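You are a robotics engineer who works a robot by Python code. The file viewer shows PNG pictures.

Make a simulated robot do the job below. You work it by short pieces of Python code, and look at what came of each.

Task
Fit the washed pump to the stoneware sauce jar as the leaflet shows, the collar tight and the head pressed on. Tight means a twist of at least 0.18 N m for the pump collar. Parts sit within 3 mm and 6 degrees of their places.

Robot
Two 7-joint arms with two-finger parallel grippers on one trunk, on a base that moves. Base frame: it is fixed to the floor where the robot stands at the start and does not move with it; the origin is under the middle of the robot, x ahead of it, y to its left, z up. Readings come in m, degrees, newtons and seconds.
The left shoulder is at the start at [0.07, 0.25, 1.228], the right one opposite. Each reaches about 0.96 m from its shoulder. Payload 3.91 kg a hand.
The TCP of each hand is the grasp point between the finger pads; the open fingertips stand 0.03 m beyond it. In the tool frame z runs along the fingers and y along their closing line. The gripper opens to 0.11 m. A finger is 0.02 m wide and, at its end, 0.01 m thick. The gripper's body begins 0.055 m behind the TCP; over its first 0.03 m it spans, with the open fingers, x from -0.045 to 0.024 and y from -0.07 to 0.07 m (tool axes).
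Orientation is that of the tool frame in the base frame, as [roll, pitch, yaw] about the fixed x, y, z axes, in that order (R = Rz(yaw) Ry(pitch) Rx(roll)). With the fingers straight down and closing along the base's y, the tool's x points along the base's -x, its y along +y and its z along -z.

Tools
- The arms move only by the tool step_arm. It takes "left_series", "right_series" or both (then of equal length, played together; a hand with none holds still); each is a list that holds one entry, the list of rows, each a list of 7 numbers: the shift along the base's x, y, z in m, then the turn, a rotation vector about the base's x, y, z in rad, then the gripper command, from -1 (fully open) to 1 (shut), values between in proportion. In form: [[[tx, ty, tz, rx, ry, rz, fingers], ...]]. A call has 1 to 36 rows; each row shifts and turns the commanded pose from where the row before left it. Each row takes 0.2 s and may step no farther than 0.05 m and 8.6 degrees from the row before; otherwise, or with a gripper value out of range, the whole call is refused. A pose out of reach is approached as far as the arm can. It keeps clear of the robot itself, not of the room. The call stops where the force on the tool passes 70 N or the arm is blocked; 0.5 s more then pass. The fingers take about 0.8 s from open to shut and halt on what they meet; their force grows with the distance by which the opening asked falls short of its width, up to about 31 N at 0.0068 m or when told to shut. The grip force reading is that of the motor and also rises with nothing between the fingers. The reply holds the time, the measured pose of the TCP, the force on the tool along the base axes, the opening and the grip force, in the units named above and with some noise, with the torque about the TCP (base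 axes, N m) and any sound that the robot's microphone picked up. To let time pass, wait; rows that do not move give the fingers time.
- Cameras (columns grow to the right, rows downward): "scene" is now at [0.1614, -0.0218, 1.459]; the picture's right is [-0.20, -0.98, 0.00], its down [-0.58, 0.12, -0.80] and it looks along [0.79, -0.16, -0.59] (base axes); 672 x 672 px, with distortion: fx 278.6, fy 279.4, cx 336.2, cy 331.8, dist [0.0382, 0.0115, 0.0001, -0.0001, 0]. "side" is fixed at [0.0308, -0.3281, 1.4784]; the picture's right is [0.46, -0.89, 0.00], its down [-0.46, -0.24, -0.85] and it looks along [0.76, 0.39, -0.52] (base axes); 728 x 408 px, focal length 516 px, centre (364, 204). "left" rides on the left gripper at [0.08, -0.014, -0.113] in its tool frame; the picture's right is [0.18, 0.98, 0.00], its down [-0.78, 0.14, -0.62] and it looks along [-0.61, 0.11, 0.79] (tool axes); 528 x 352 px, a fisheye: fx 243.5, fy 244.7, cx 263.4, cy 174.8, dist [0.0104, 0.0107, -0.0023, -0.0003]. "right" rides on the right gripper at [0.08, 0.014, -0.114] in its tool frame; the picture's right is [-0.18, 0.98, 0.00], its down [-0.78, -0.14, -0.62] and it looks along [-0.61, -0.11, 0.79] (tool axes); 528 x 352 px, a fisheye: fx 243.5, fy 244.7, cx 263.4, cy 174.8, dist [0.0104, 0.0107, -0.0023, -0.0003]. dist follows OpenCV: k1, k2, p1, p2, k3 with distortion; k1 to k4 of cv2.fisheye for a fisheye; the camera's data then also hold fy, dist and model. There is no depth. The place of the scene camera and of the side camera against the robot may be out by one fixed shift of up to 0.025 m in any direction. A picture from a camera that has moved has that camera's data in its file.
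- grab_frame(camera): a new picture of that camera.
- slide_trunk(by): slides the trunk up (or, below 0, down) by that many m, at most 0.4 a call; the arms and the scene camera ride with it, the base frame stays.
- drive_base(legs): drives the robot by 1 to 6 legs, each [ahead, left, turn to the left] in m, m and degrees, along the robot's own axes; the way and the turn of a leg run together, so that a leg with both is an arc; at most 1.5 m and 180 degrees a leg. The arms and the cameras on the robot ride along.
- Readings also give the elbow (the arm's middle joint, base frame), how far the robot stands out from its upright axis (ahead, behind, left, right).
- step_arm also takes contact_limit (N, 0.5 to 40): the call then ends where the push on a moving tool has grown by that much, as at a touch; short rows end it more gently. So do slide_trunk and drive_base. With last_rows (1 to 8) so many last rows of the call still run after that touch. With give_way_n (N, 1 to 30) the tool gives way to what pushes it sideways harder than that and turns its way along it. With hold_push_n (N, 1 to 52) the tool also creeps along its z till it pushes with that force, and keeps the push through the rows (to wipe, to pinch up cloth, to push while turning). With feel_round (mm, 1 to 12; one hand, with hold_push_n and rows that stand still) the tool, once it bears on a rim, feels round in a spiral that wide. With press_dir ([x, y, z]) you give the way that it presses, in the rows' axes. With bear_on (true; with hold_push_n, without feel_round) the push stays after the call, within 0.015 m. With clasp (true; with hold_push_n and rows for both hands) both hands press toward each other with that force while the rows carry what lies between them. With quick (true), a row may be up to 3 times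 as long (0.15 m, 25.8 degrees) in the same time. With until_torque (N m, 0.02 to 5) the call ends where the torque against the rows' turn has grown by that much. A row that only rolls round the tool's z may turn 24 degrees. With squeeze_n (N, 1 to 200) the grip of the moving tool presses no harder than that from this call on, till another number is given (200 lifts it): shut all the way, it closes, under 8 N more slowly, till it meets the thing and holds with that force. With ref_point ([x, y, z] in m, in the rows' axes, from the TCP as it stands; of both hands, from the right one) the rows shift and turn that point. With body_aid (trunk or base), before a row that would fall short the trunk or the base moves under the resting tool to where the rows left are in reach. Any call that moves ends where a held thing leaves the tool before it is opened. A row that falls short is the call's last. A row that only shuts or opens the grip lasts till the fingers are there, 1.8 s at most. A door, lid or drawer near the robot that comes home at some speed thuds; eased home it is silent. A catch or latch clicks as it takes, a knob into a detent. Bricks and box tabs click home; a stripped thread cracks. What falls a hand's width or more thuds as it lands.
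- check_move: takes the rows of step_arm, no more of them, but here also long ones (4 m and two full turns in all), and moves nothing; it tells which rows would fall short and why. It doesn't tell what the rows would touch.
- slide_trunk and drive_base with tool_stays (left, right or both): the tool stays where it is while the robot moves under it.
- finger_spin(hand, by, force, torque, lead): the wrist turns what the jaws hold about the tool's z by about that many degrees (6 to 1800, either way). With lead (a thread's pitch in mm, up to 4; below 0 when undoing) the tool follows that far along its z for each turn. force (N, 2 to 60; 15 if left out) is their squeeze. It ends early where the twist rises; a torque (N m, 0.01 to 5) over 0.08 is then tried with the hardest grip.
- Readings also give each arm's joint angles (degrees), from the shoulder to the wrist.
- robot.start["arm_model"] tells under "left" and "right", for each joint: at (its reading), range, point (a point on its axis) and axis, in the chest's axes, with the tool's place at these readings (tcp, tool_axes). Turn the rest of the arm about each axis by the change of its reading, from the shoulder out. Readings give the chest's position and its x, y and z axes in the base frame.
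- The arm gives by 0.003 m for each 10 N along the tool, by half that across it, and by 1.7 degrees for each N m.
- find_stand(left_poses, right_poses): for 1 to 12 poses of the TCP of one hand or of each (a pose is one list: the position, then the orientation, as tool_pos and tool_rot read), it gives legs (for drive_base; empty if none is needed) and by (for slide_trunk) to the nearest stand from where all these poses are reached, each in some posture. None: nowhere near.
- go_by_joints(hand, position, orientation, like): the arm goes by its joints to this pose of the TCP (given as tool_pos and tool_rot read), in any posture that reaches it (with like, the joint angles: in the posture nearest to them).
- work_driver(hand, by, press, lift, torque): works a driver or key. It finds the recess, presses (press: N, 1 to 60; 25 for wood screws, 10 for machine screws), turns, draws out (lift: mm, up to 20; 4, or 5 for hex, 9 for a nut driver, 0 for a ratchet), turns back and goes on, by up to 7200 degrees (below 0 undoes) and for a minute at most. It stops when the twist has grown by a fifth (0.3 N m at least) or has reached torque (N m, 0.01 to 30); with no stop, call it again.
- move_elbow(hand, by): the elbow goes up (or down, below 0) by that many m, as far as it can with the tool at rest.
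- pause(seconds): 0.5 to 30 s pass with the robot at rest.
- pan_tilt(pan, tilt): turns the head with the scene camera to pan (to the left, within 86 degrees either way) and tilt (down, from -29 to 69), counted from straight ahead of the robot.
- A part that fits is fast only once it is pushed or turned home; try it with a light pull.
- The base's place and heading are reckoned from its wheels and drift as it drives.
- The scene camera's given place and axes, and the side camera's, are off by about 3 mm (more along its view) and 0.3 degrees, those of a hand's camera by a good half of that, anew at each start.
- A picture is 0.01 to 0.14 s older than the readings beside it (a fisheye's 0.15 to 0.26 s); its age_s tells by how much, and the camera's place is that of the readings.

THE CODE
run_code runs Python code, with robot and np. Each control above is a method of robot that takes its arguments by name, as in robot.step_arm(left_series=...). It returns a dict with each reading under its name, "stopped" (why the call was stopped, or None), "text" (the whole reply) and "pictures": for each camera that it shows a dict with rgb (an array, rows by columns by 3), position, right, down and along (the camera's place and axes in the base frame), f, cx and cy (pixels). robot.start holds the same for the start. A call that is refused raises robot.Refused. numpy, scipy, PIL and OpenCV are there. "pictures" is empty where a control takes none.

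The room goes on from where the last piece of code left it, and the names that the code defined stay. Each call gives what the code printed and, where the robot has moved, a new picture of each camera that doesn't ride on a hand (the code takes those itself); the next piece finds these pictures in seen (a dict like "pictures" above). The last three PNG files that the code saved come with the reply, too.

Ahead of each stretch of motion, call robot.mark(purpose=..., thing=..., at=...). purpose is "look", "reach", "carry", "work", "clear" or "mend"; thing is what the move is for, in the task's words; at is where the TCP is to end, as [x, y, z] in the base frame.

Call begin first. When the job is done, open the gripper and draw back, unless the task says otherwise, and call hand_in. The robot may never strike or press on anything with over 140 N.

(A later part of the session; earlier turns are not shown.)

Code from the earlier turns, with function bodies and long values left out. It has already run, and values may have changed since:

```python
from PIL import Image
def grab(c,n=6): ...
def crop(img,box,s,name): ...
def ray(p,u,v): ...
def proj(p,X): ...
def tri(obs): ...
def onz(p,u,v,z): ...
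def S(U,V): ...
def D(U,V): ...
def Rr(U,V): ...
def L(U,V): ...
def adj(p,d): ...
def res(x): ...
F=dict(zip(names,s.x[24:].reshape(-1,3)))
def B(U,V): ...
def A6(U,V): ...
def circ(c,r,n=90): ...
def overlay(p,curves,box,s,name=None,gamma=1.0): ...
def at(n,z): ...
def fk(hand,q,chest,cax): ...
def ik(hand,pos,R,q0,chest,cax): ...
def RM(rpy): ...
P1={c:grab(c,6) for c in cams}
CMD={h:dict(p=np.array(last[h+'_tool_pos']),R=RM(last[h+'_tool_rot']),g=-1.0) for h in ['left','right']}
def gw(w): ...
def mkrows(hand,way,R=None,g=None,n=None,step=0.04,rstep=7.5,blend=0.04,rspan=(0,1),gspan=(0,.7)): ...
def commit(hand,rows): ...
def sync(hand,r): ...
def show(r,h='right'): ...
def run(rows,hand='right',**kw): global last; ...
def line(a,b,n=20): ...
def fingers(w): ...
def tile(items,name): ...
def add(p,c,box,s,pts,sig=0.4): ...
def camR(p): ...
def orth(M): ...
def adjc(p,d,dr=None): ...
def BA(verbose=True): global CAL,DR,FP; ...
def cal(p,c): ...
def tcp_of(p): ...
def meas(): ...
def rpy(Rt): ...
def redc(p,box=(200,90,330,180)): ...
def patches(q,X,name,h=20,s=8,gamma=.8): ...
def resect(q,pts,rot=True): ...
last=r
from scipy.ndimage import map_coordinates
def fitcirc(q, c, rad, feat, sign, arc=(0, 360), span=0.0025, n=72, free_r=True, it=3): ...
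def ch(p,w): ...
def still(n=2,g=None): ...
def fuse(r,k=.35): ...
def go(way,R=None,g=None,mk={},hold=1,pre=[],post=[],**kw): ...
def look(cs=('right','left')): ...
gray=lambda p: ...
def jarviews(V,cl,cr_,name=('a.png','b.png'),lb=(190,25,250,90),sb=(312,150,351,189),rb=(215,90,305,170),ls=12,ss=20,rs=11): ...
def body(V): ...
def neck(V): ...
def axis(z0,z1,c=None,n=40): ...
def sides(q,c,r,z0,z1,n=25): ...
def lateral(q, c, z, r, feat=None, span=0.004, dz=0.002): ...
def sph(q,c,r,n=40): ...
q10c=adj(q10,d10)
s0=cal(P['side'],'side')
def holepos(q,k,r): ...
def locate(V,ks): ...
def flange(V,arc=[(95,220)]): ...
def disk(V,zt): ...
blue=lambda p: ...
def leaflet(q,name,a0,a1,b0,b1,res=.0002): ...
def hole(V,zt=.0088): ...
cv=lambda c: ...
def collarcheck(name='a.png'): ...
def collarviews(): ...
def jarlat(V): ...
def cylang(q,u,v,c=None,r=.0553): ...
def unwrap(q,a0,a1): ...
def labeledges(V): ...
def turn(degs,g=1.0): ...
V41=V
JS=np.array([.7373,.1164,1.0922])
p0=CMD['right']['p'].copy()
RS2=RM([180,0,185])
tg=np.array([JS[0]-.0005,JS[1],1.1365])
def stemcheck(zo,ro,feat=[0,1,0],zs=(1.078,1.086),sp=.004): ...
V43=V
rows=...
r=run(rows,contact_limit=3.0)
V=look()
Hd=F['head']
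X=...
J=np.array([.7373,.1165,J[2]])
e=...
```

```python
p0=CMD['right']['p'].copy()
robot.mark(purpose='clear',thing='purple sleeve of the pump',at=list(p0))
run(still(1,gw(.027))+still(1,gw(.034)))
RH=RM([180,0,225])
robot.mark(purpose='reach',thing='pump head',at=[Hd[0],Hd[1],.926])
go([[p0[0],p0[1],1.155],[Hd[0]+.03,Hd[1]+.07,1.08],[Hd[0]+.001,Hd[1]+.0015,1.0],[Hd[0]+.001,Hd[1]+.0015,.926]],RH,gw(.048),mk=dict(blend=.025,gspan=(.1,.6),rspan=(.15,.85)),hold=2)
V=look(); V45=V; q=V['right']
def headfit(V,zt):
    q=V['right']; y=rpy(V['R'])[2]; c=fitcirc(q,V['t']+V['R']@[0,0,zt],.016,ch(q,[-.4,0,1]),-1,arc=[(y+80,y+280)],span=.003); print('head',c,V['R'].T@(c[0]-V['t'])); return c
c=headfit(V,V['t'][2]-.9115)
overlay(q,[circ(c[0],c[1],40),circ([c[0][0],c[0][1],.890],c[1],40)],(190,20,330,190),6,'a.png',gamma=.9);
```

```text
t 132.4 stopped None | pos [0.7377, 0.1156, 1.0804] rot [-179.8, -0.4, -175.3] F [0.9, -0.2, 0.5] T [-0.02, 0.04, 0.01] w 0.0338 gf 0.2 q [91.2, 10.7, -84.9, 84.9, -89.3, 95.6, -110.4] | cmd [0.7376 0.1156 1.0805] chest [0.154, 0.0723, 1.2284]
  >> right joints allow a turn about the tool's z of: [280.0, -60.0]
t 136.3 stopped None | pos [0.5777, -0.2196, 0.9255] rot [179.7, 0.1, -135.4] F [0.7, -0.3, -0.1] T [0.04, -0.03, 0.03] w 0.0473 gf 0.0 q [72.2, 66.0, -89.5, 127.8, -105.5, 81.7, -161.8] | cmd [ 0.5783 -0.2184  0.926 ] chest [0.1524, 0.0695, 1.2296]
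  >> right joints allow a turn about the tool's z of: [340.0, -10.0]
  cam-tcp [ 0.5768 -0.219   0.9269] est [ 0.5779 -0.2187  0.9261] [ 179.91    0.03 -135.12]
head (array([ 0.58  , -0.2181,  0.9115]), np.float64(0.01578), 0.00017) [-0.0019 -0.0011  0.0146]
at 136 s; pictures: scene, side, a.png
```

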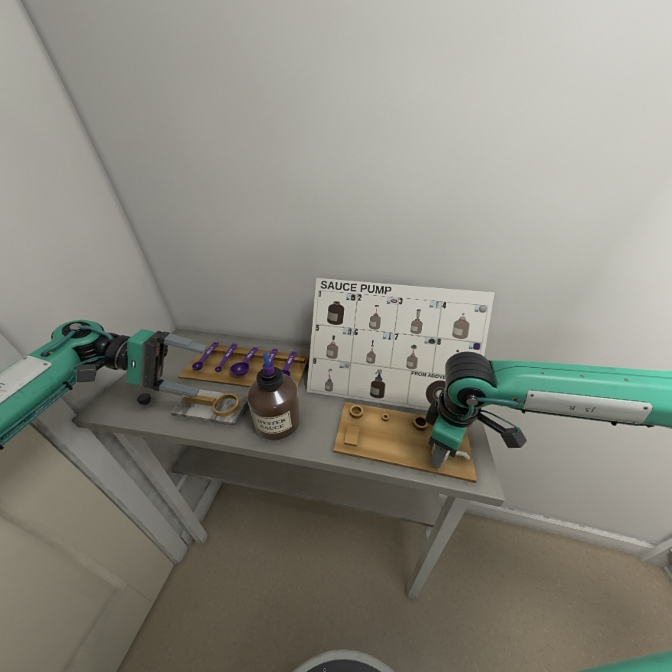

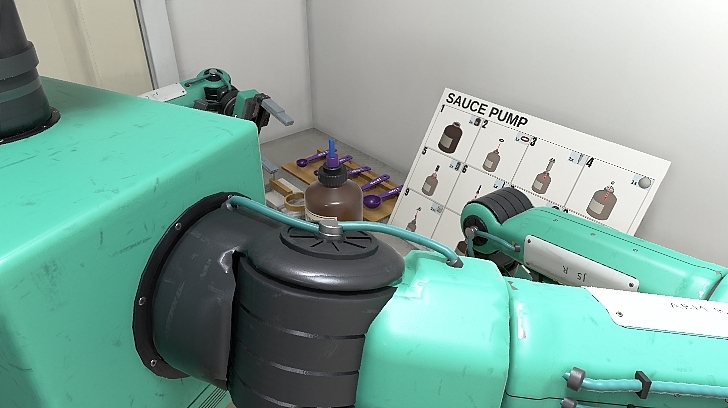

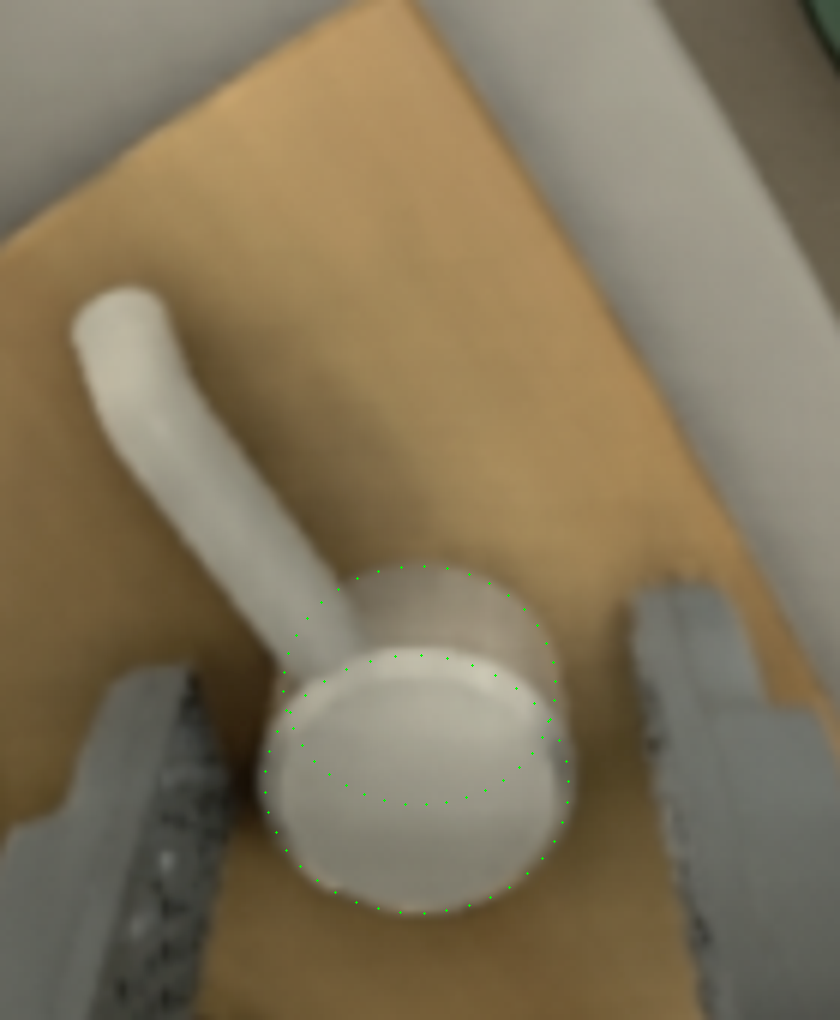

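```python
dd=V['R']@[-.0015,-.0009,0]
r=run([[dd[0],dd[1],0,0,0,0,gw(.043)],[0,0,0,0,0,0,gw(.038)]]+still(3,1.0),squeeze_n=200); fuse(r)
V=look(); V46=V; q=V['right']; ZH=V['t'][2]-.9115
c=headfit(V,ZH)
def spoutang(V,c,a0):
    q=V['right']; f=ch(q,[-.4,0,1]); out=[]
    for rad in (.028,.034,.040,.046):
        A=np.radians(a0+np.linspace(-18,18,145)); X=np.stack([c[0]+rad*np.cos(A),c[1]+rad*np.sin(A),0*A+c[2]-.005],1); uv=proj(q,X); v=map_coordinates(f,[uv[:,1],uv[:,0]],order=1); g=np.gradient(v)
        e=[]
        for sg in (1,-1):
            w=np.clip(sg*g-.4*(sg*g).max(),0,None); e.append((w*A).sum()/w.sum())
        out.append(round(float(np.degrees(np.mean(e))),1))
    print('spout',out,'yaw',rpy(V['R'])[2]%360); return out
spoutang(V,c[0],245)
overlay(q,[circ(c[0],c[1],40)],(190,50,330,190),5,'a.png',gamma=.9)
V['scene']=cal(grab('scene'),'scene'); V['side']=cal(grab('side'),'side')
for k in ('left','scene','side'): print(k,[tuple(map(float,lateral(V[k],JS,z,.0047,feat=ch(V[k],[1,0,-.6]),dz=.002,span=.003)[:2])) for z in (1.07,1.078,1.086)])
```

```text
t 138.3 stopped None | pos [0.5792, -0.2182, 0.9259] rot [179.7, -0.1, -134.9] F [-0.7, 0.3, 0.0] T [0.02, 0.01, 0.03] w 0.0301 gf 31.2 q [72.2, 65.6, -89.4, 127.5, -105.2, 81.9, -162.2] | cmd [ 0.5796 -0.2183  0.9261] chest [0.1524, 0.0695, 1.2296]
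  >> right joints allow a turn about the tool's z of: [340.0, -10.0]
  cam-tcp [ 0.5787 -0.2174  0.9257] est [ 0.5794 -0.2181  0.926 ] [ 179.82    0.   -135.04]
head (array([ 0.5806, -0.2175,  0.9115]), np.float64(0.01424), 0.00014) [-0.0013 -0.0005  0.0145]
spout [244.9, 245.3, 245.5, 245.5] yaw 224.96
left [(-0.66, 8.9), (-0.63, 8.7), (-0.57, 8.8)]
scene [(-0.13, 9.6), (-0.58, 9.7), (-0.32, 8.6)]
side [(0.14, 10.0), (0.16, 9.8), (-0.0, 9.5)]
at 138 s; pictures: scene, side, a.png
```

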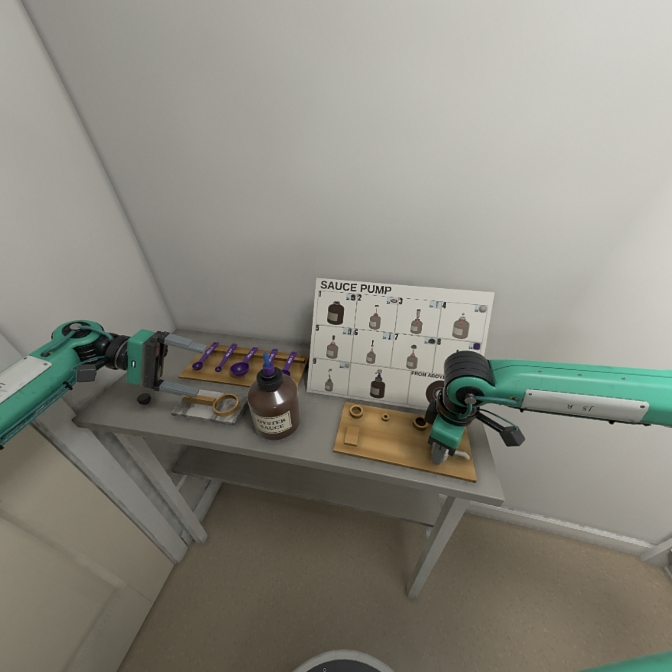

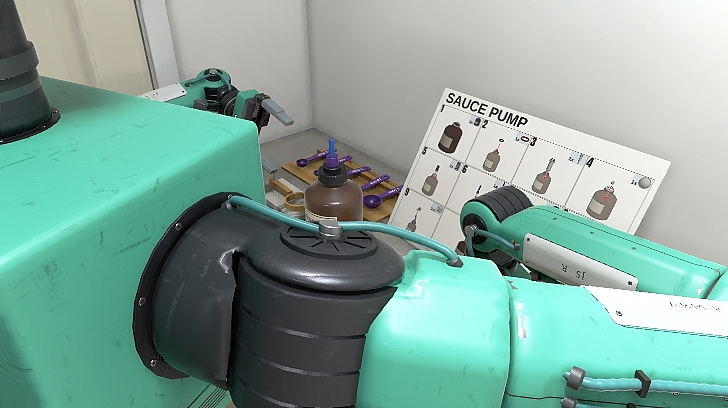

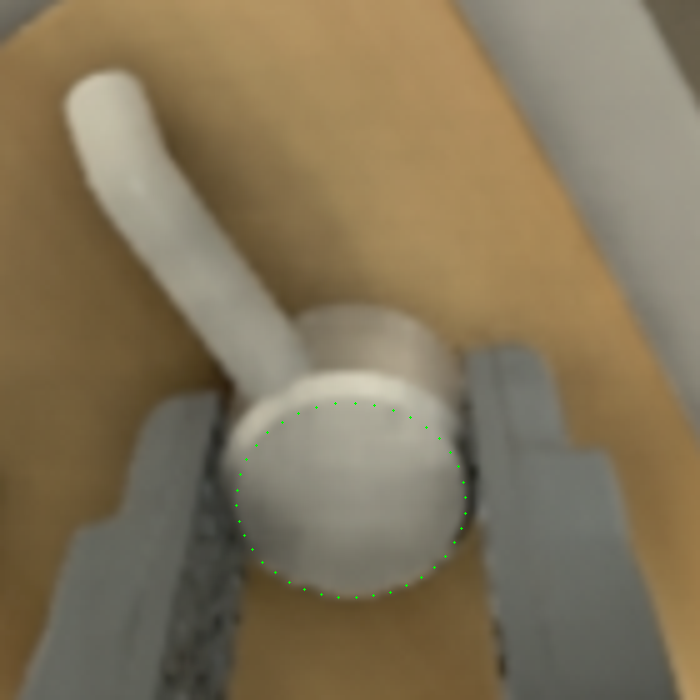

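```python
JS=np.array([.7367,.1161,1.0922])
p0=CMD['right']['p'].copy(); RH2=RM([180,0,150]); tg=np.array([JS[0]+.0002,JS[1]+.0002,1.1350])
robot.mark(purpose='carry',thing='pump head',at=[JS[0],JS[1],1.115])
go([[p0[0],p0[1],1.01],[p0[0]+.08,p0[1]+.18,1.165],[tg[0],tg[1],1.165],tg],RH2,mk=dict(blend=.035,rspan=(.15,.85)),hold=2)
V=stemcheck((.032,.034),.015,sp=.003); V47=V
```

```text
t 142.8 stopped None | pos [0.7362, 0.1153, 1.1344] rot [-179.8, 0.3, 150.1] F [-0.4, 0.8, -0.3] T [0.02, 0.0, 0.01] w 0.0301 gf 30.7 q [98.2, 10.6, -86.5, 83.9, -82.9, 95.9, -76.1] | cmd [0.7369 0.1163 1.135 ] chest [0.1522, 0.0718, 1.2292]
  >> right joints allow a turn about the tool's z of: [250.0, -90.0]
  cam-tcp [0.7366 0.1148 1.1351] est [0.7367 0.1159 1.1349] [-179.92    0.1   150.03]
left [1. 0.] part [(-0.53, 31.5), (-0.58, 30.8)] stem [(-0.04, 8.6), (0.05, 8.6)]
scene [-0.12  0.99] part [(0.27, 30.8), (0.44, 31.0)] stem [(0.83, 12.2), (0.41, 10.3)]
side [-0.52  0.85] part [(1.13, 29.5), (-2.59, 30.8)] stem [(0.25, 9.5), (0.24, 8.9)]
right [0.67 0.74] part [(-1.13, 32.4), (-1.14, 32.7)] stem [(-1.22, 12.2), (-2.15, 10.8)]
at 143 s; pictures: scene, side, b.png, a.png
```

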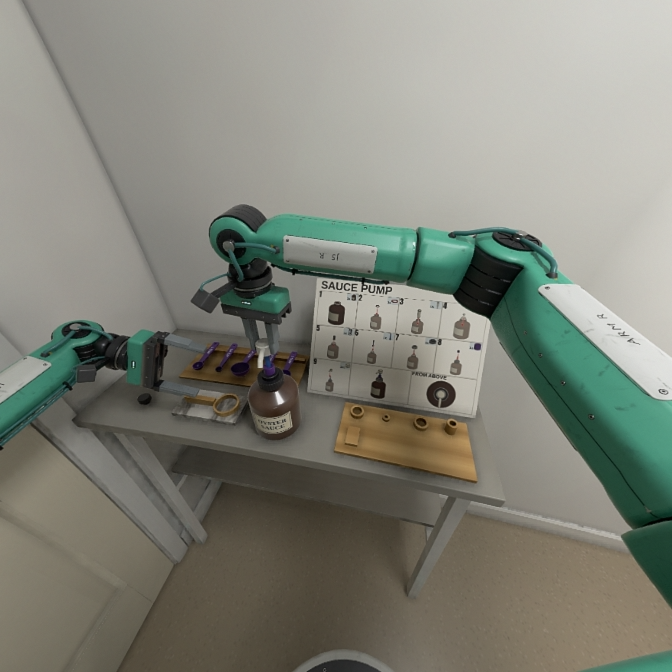

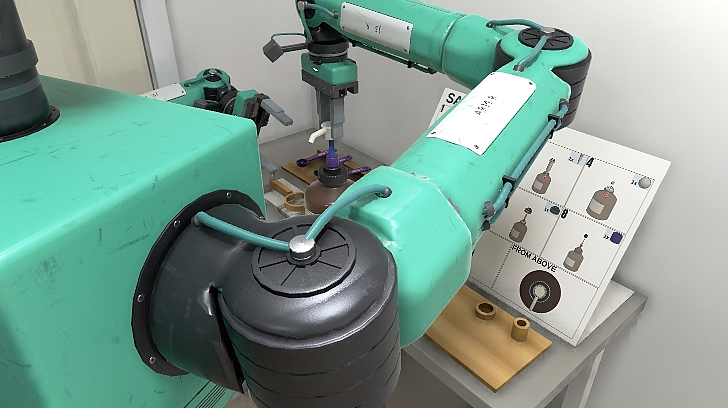

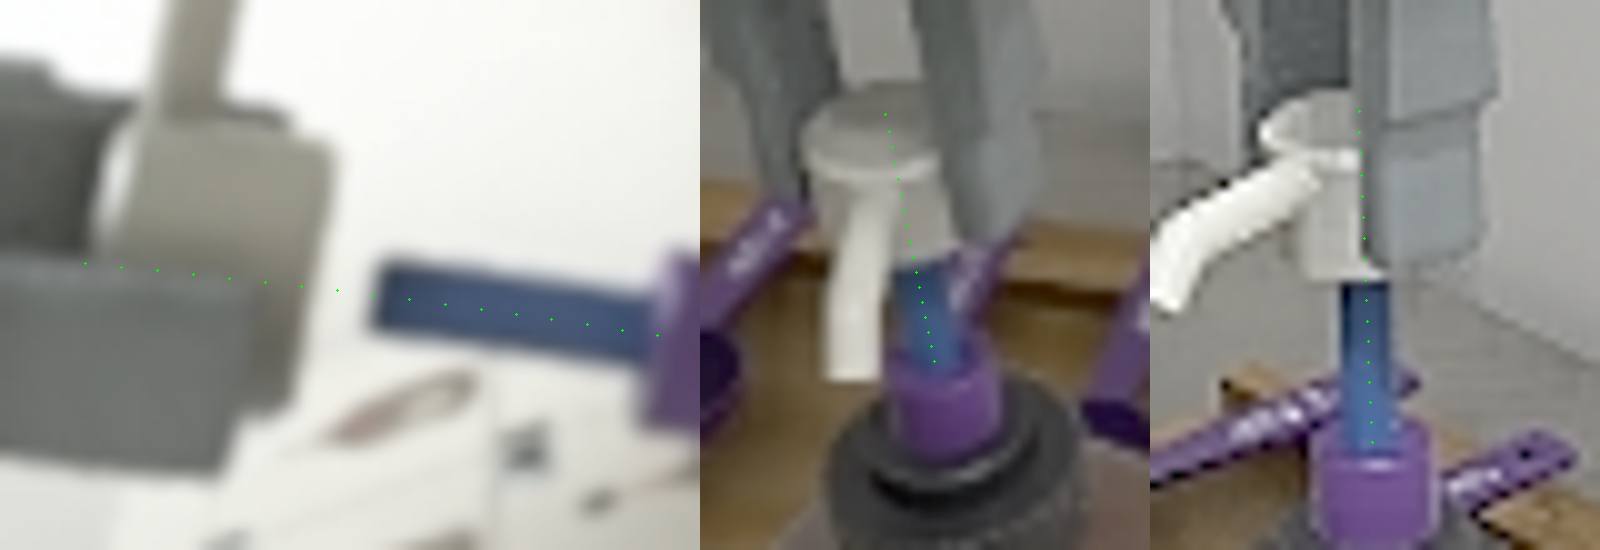

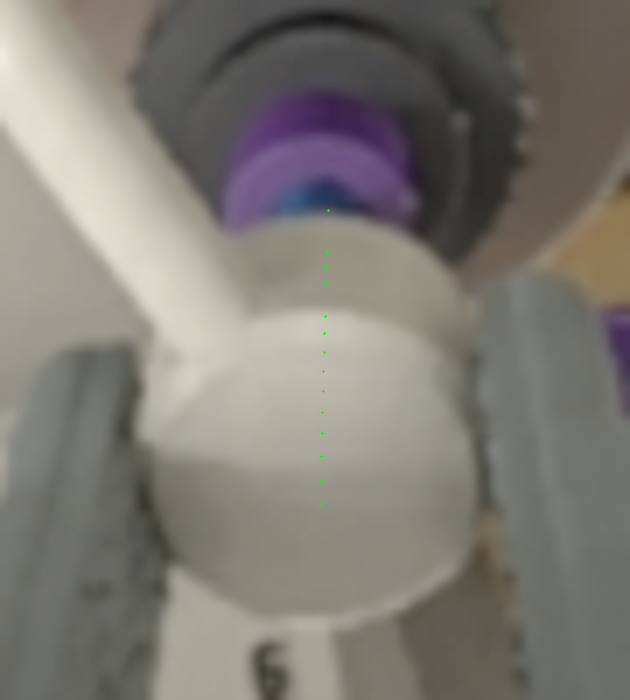

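```python
qq=V['left']
for z in (1.1005,1.1015,1.1025,1.1035): print(z,lateral(qq,JS-[.001,0,0],z,.016,dz=.0003,span=.003)[:2])
c=JS-[.001,0,0]
overlay(qq,sides(qq,c,.016,1.099,1.121,12)+sides(qq,JS,.0047,1.07,1.092,12),(130,22,190,72),15,'b.png')
qq=V['scene']; overlay(qq,[circ([c[0],c[1],1.121],.016,30),circ([c[0],c[1],1.099],.016,30)],(245,330,290,380),15,'a.png');
```

```text
1.1005 (np.float64(0.36), np.float64(30.5))
1.1015 (np.float64(0.48), np.float64(31.1))
1.1025 (np.float64(0.48), np.float64(31.4))
1.1035 (np.float64(0.23), np.float64(32.0))
at 143 s; pictures: b.png, a.png
```

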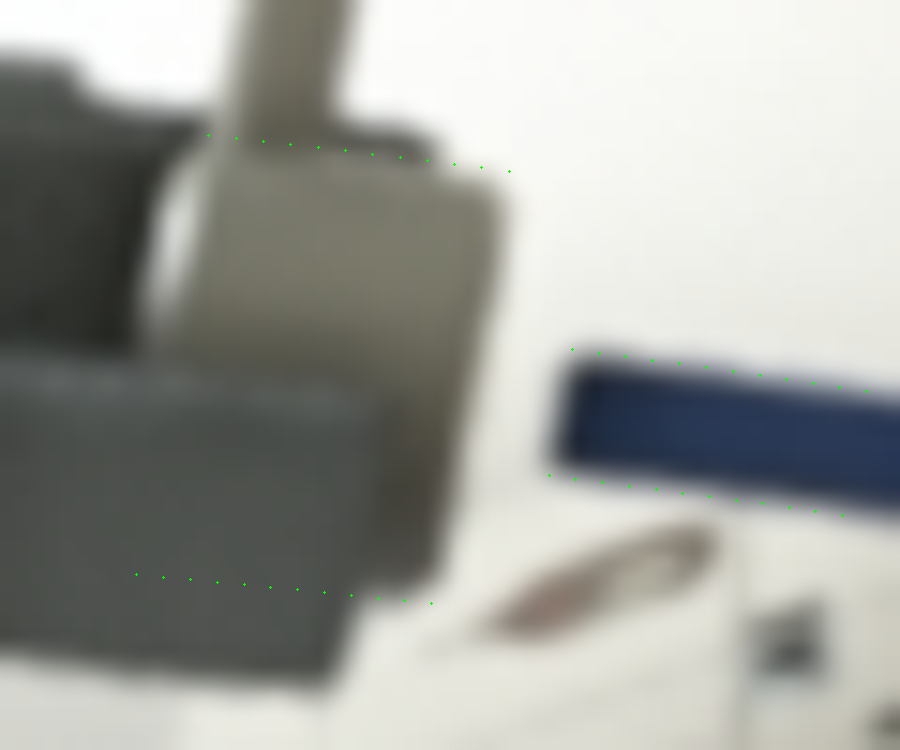

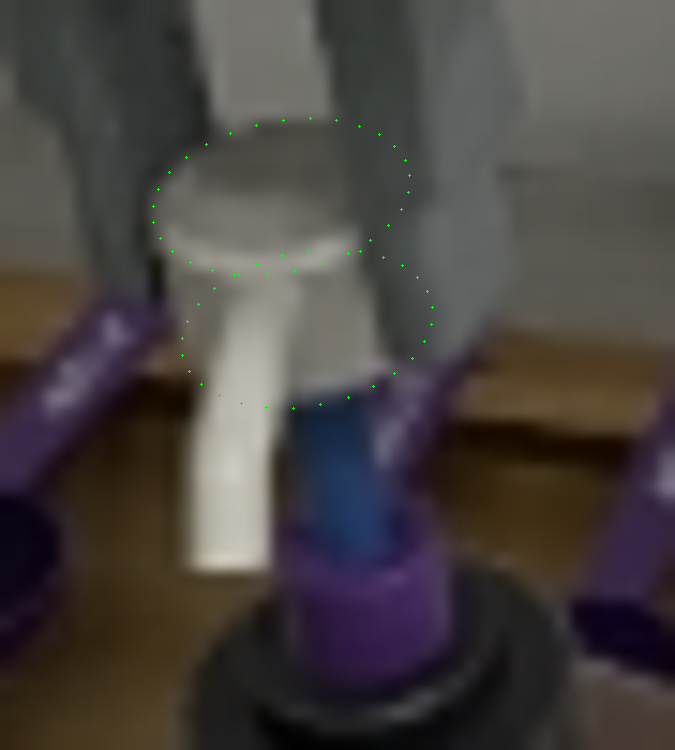

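```python
rows=[[.00025,-.0001,-.0015,0,0,0,1]]*2+[[0,0,-.0013,0,0,0,1]]*17+still(1)
r=run(rows,contact_limit=5.0); fuse(r,.5)
def headviews():
    V=look(); V['scene']=cal(grab('scene'),'scene'); V['side']=cal(grab('side'),'side'); cv=[axis(1.06,1.12,JS,n=13)]
    a=overlay(V['left'],cv,(135,0,235,80),8,gamma=.8); b=overlay(V['scene'],[],(245,335,295,399),10,gamma=.7); c=overlay(V['side'],[],(305,120,355,184),10,gamma=.7)
    Image.fromarray(np.hstack([a,b,c])).save('b.png'); overlay(V['right'],[],(190,20,330,190),4,'a.png',gamma=.8)
    qq=V['left']; out=[]
    for dx in (-.013,-.008):
        Z=np.linspace(1.064,1.105,165); uv=proj(qq,np.stack([0*Z+JS[0]+dx,0*Z+JS[1]+.005,Z],1)); g=-np.gradient(map_coordinates(gray(qq),[uv[:,1],uv[:,0]],order=1)); g=np.clip(g-.5*g.max(),0,None); out.append(round(float((g*Z).sum()/g.sum()),4))
    print('head bottom z',out); return V
V=headviews(); V48=V
```

```text
t 145.7 stopped stopped in row 12 (right hand): the force on the tool changed by as much as was asked; the commanded pose now lies on the row's line, as far along as the tool got | pos [0.738, 0.1169, 1.1236] rot [-179.8, 0.3, 150.2] F [0.7, 0.4, 0.0] T [0.01, -0.02, -0.01] w 0.0301 gf 31.4 q [97.3, 10.6, -87.1, 84.0, -83.7, 95.1, -76.1] | cmd [0.738  0.1169 1.1236] chest [0.1523, 0.0719, 1.2291]
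  >> right joints allow a turn about the tool's z of: [250.0, -90.0]
  >> stopped in row 12 (right hand): the force on the tool changed by as much as was asked; the commanded pose now lies on the row's line, as far along as the tool got
  cam-tcp [0.7372 0.116  1.1223] est [0.7378 0.1167 1.1233] [-179.77    0.3   150.19]
head bottom z [1.0869, 1.0864]
at 146 s; pictures: scene, side, b.png, a.png
```

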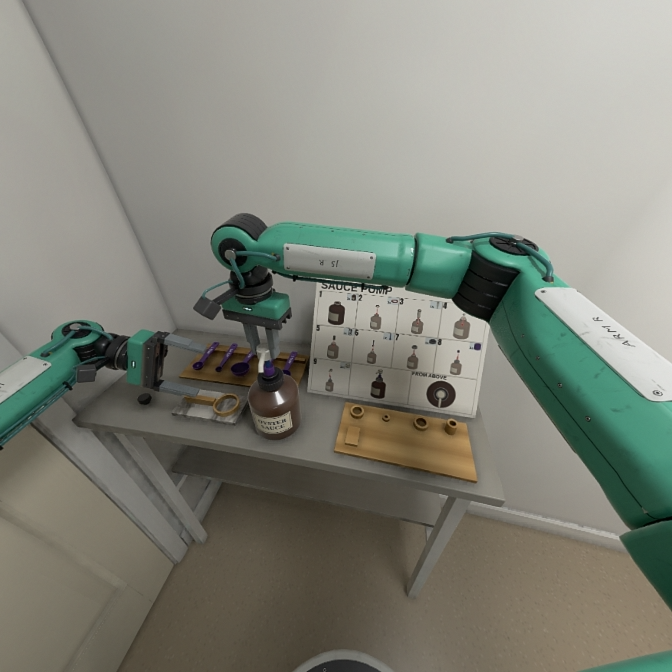

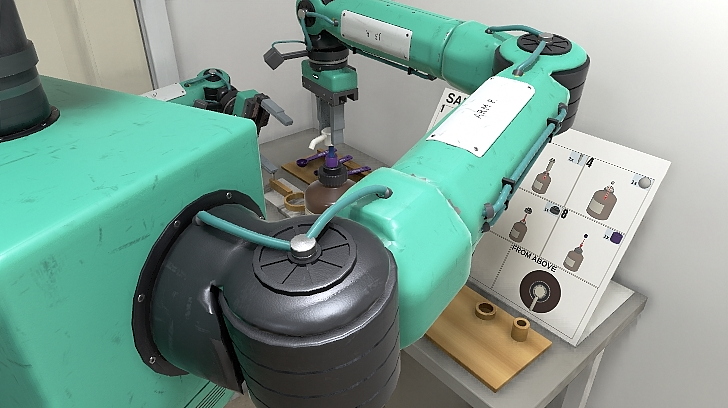

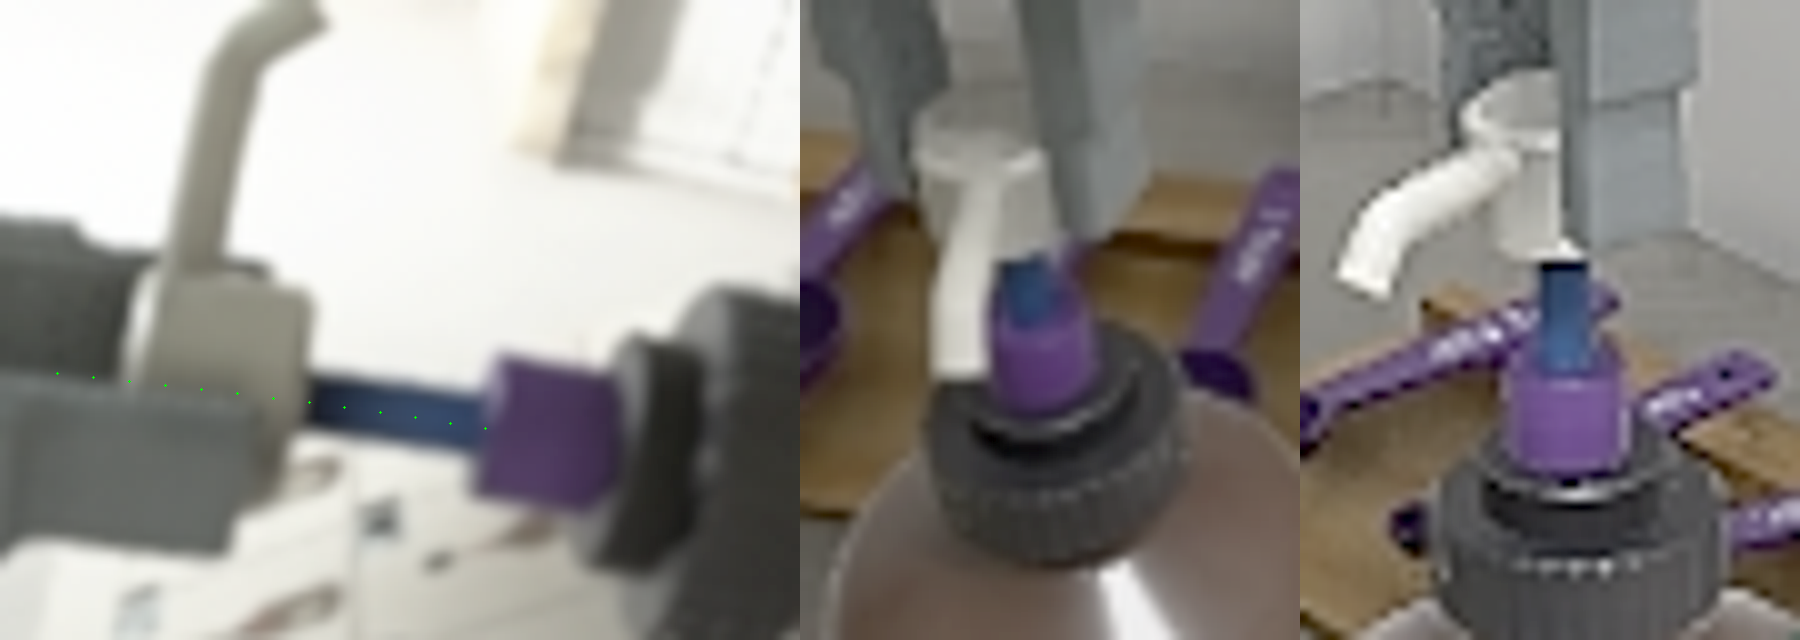

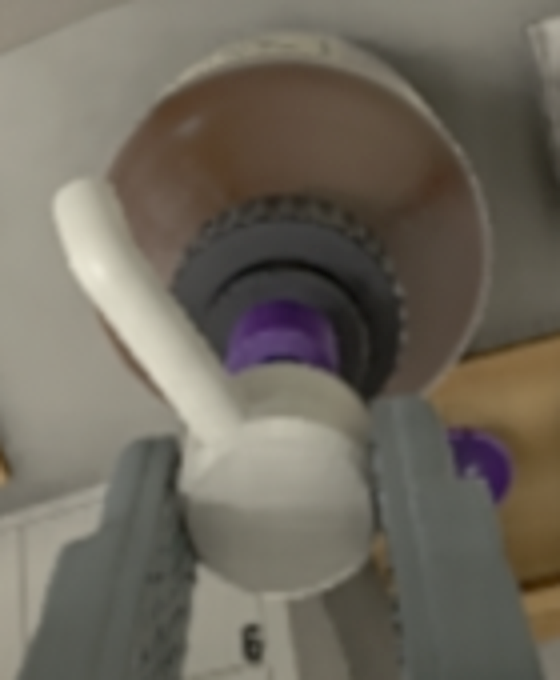

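```python
robot.mark(purpose='work',thing='pump head',at=[JS[0],JS[1],1.116])
r=run([[0,0,-.0013,0,0,0,1]]*17+still(1),contact_limit=28.0); fuse(r,.5)
V=headviews(); V49=V
```

```text
t 149.7 stopped stopped in row 17 (right hand): the force on the tool changed by as much as was asked; the commanded pose now lies on the row's line, as far along as the tool got | pos [0.7398, 0.1165, 1.1165] rot [-179.9, 0.3, 150.2] F [0.4, -0.4, 2.8] T [0.01, -0.06, 0.02] w 0.0301 gf 30.8 q [96.8, 10.4, -87.3, 83.9, -84.2, 94.7, -76.2] | cmd [0.7398 0.1165 1.1165] chest [0.1518, 0.0717, 1.2289]
  >> right joints allow a turn about the tool's z of: [250.0, -90.0]
  >> heard: snap
  >> stopped in row 17 (right hand): the force on the tool changed by as much as was asked; the commanded pose now lies on the row's line, as far along as the tool got
  cam-tcp [0.7395 0.1182 1.1167] est [0.7397 0.1169 1.1165] [-179.88    0.3   150.18]
head bottom z [1.0858, 1.0812]
at 150 s; pictures: scene, side, b.png, a.png
```

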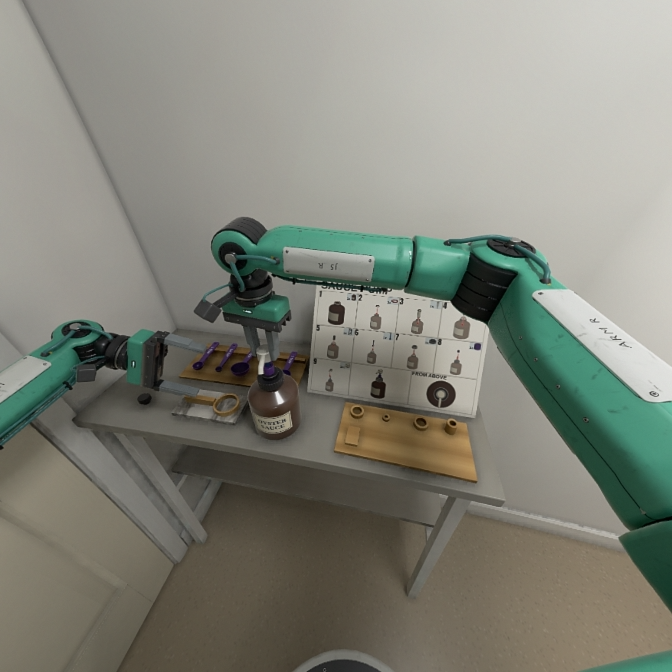

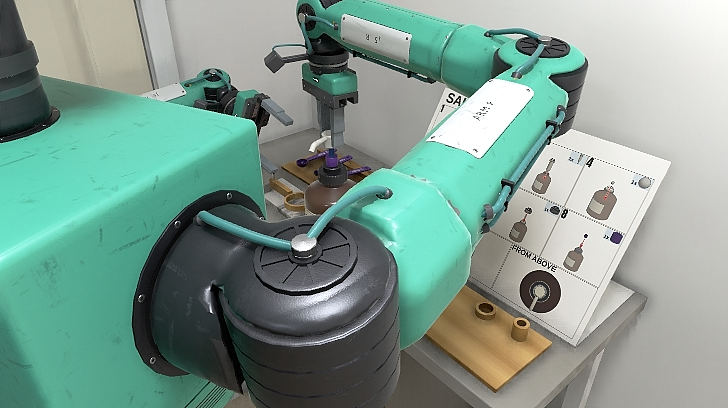

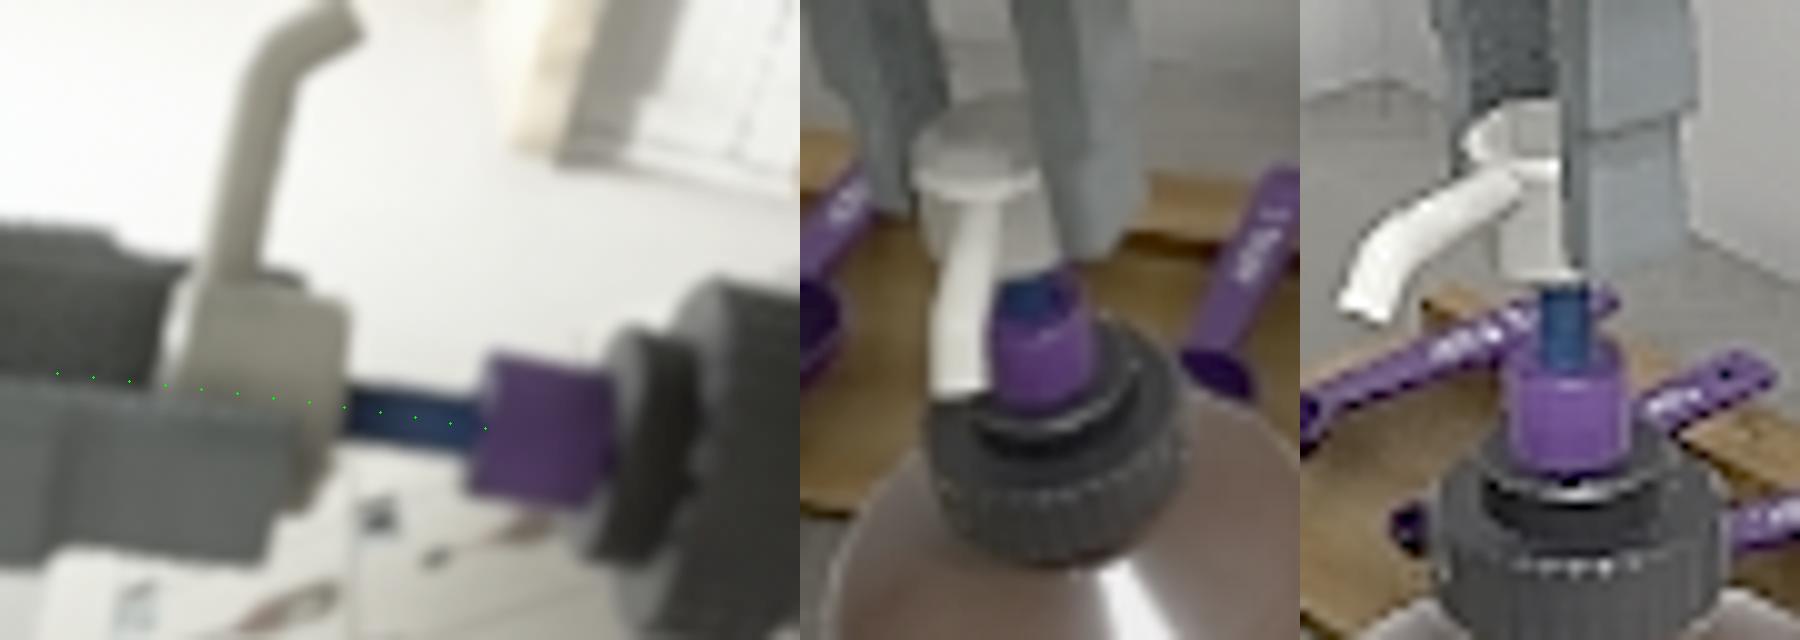

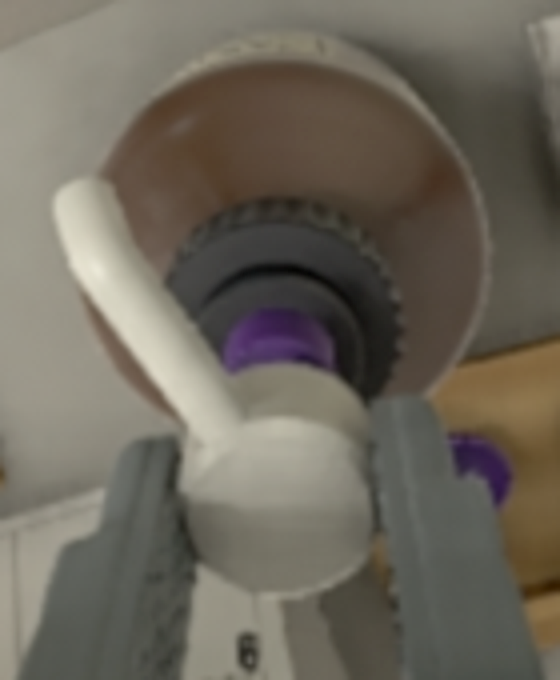

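```python
zhome=CMD['right']['p'][2]
r=run([[-.0005,-.0002,.0015,0,0,0,1]])
r=run([[0,0,.0012,0,0,0,1]]*2+[[0,0,.004,0,0,0,1]]*3+[[0,0,.002,0,0,0,1]]+[[0,0,.001,0,0,0,1]]*8+still(1),contact_limit=2.5); fuse(r,.5)
V=headviews(); V50=V
```

```text
t 150.2 stopped None | pos [0.7363, 0.1172, 1.1164] rot [-179.7, 0.2, 150.1] F [0.9, 0.4, 0.6] T [0.03, -0.02, -0.01] w 0.0301 gf 31.5 q [96.9, 10.6, -87.3, 84.3, -84.2, 94.7, -76.0] | cmd [0.7392 0.1167 1.118 ] chest [0.1522, 0.0718, 1.2291]
  >> right joints allow a turn about the tool's z of: [250.0, -90.0]
t 152.7 stopped stopped in row 10 (right hand): the force on the tool changed by as much as was asked; the commanded pose now lies on the row's line, as far along as the tool got | pos [0.7365, 0.1163, 1.1366] rot [-179.8, 0.4, 150.1] F [0.6, -0.6, -0.3] T [0.02, -0.02, -0.03] w 0.0301 gf 31.5 q [98.1, 10.5, -86.4, 83.9, -83.1, 96.0, -76.1] | cmd [0.7365 0.1163 1.1366] chest [0.1524, 0.0718, 1.2292]
  >> right joints allow a turn about the tool's z of: [250.0, -90.0]
  >> stopped in row 10 (right hand): the force on the tool changed by as much as was asked; the commanded pose now lies on the row's line, as far along as the tool got
  cam-tcp [0.7359 0.1171 1.1352] est [0.7363 0.1165 1.1363] [-179.82    0.39  150.1 ]
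head bottom z [1.0986, 1.0981]
at 153 s; pictures: scene, side, b.png, a.png
```

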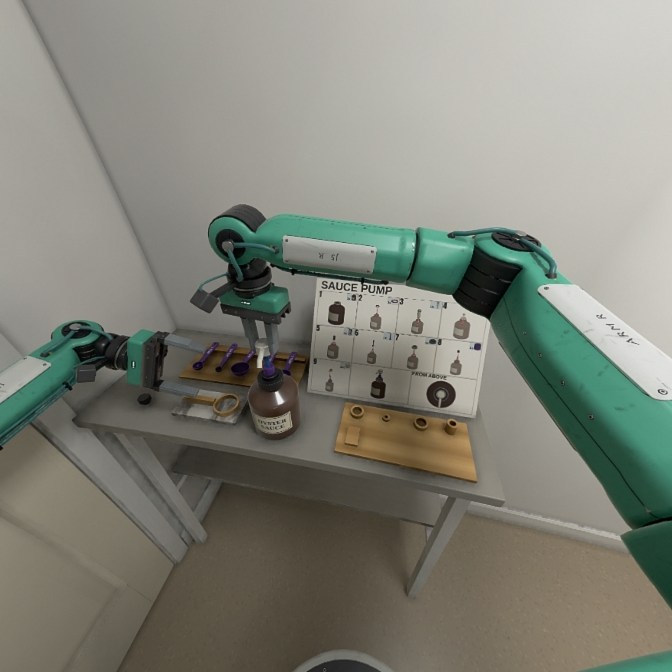

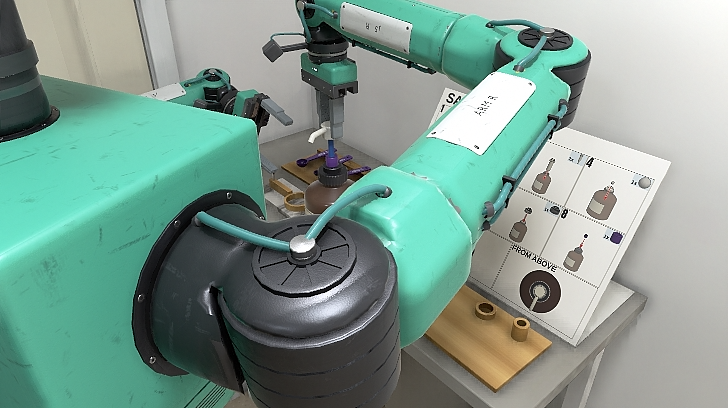

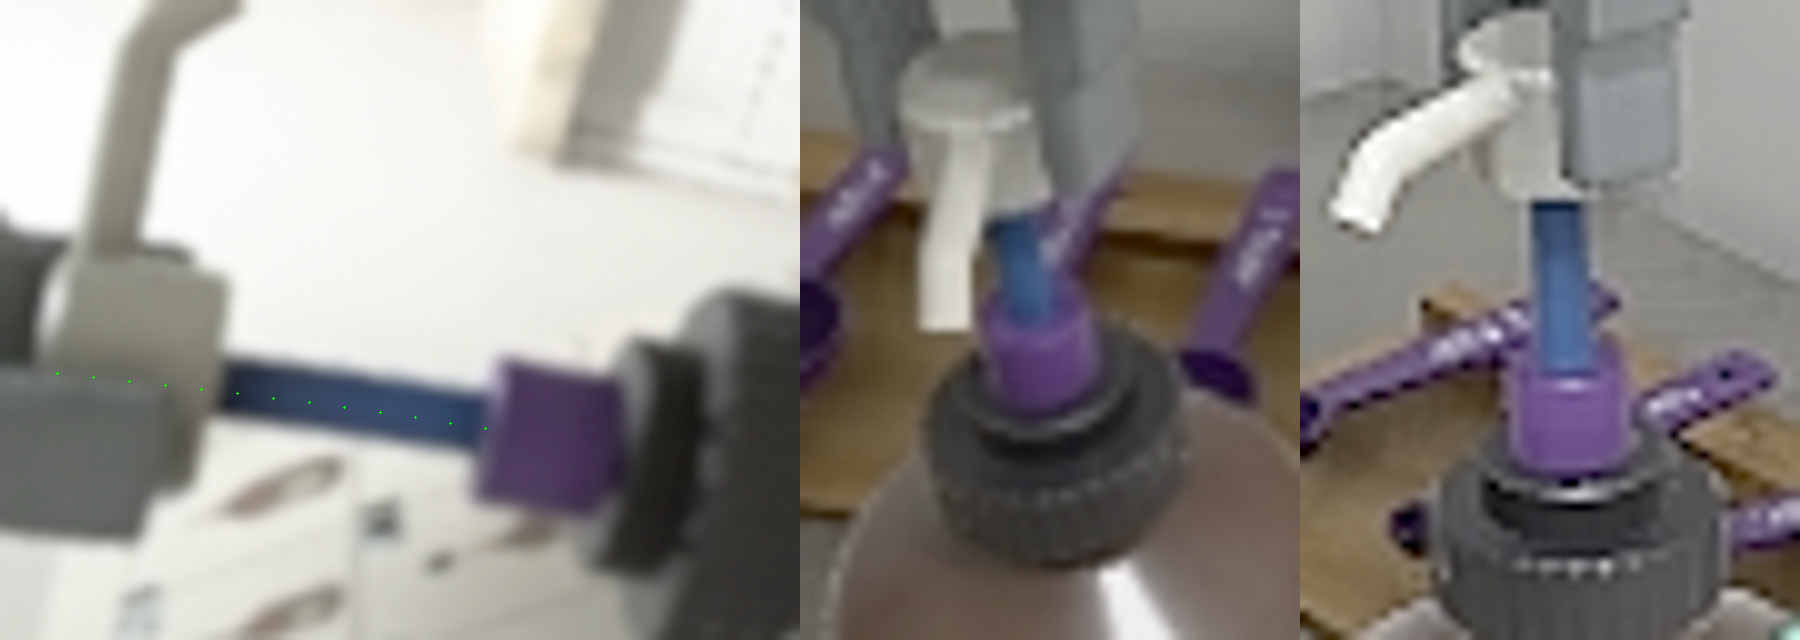

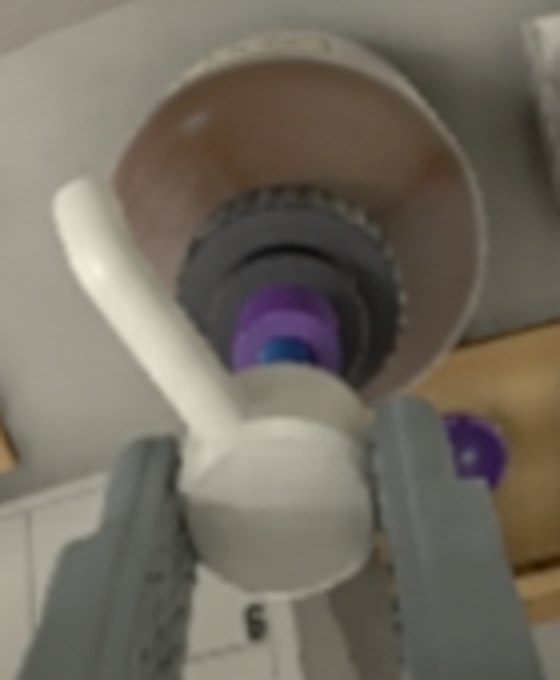

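```python
r=run([[.0001,0,-.003,0,0,0,1]]+[[.0001,0,-.0042,0,0,0,1]]*3+[[0,0,-.001,0,0,0,1]]*9+still(1),contact_limit=5.0); fuse(r,.5)
V=headviews(); V51=V; labeledges(V)
spoutang(V,V['t']+V['R']@[-.0003,-.0004,ZH],170);
```

```text
t 155.3 stopped stopped in row 10 (right hand): the force on the tool changed by as much as was asked; the commanded pose now lies on the row's line, as far along as the tool got | pos [0.737, 0.1182, 1.117] rot [-179.8, 0.4, 150.1] F [0.1, 0.8, 0.8] T [-0.05, -0.04, 0.02] w 0.0301 gf 31.0 q [96.8, 10.5, -87.2, 84.2, -84.3, 94.8, -76.0] | cmd [0.737  0.1182 1.117 ] chest [0.1522, 0.0717, 1.2291]
  >> right joints allow a turn about the tool's z of: [250.0, -90.0]
  >> stopped in row 10 (right hand): the force on the tool changed by as much as was asked; the commanded pose now lies on the row's line, as far along as the tool got
  cam-tcp [0.7378 0.1165 1.1161] est [0.7372 0.1178 1.1168] [-179.81    0.4   150.1 ]
head bottom z [1.0955, 1.0915]
label edges [np.float64(125.0), np.float64(216.5)] centre 170.75
spout [178.4, 176.3, 177.1, 172.4] yaw 150.1
at 155 s; pictures: scene, side, b.png, a.png
```

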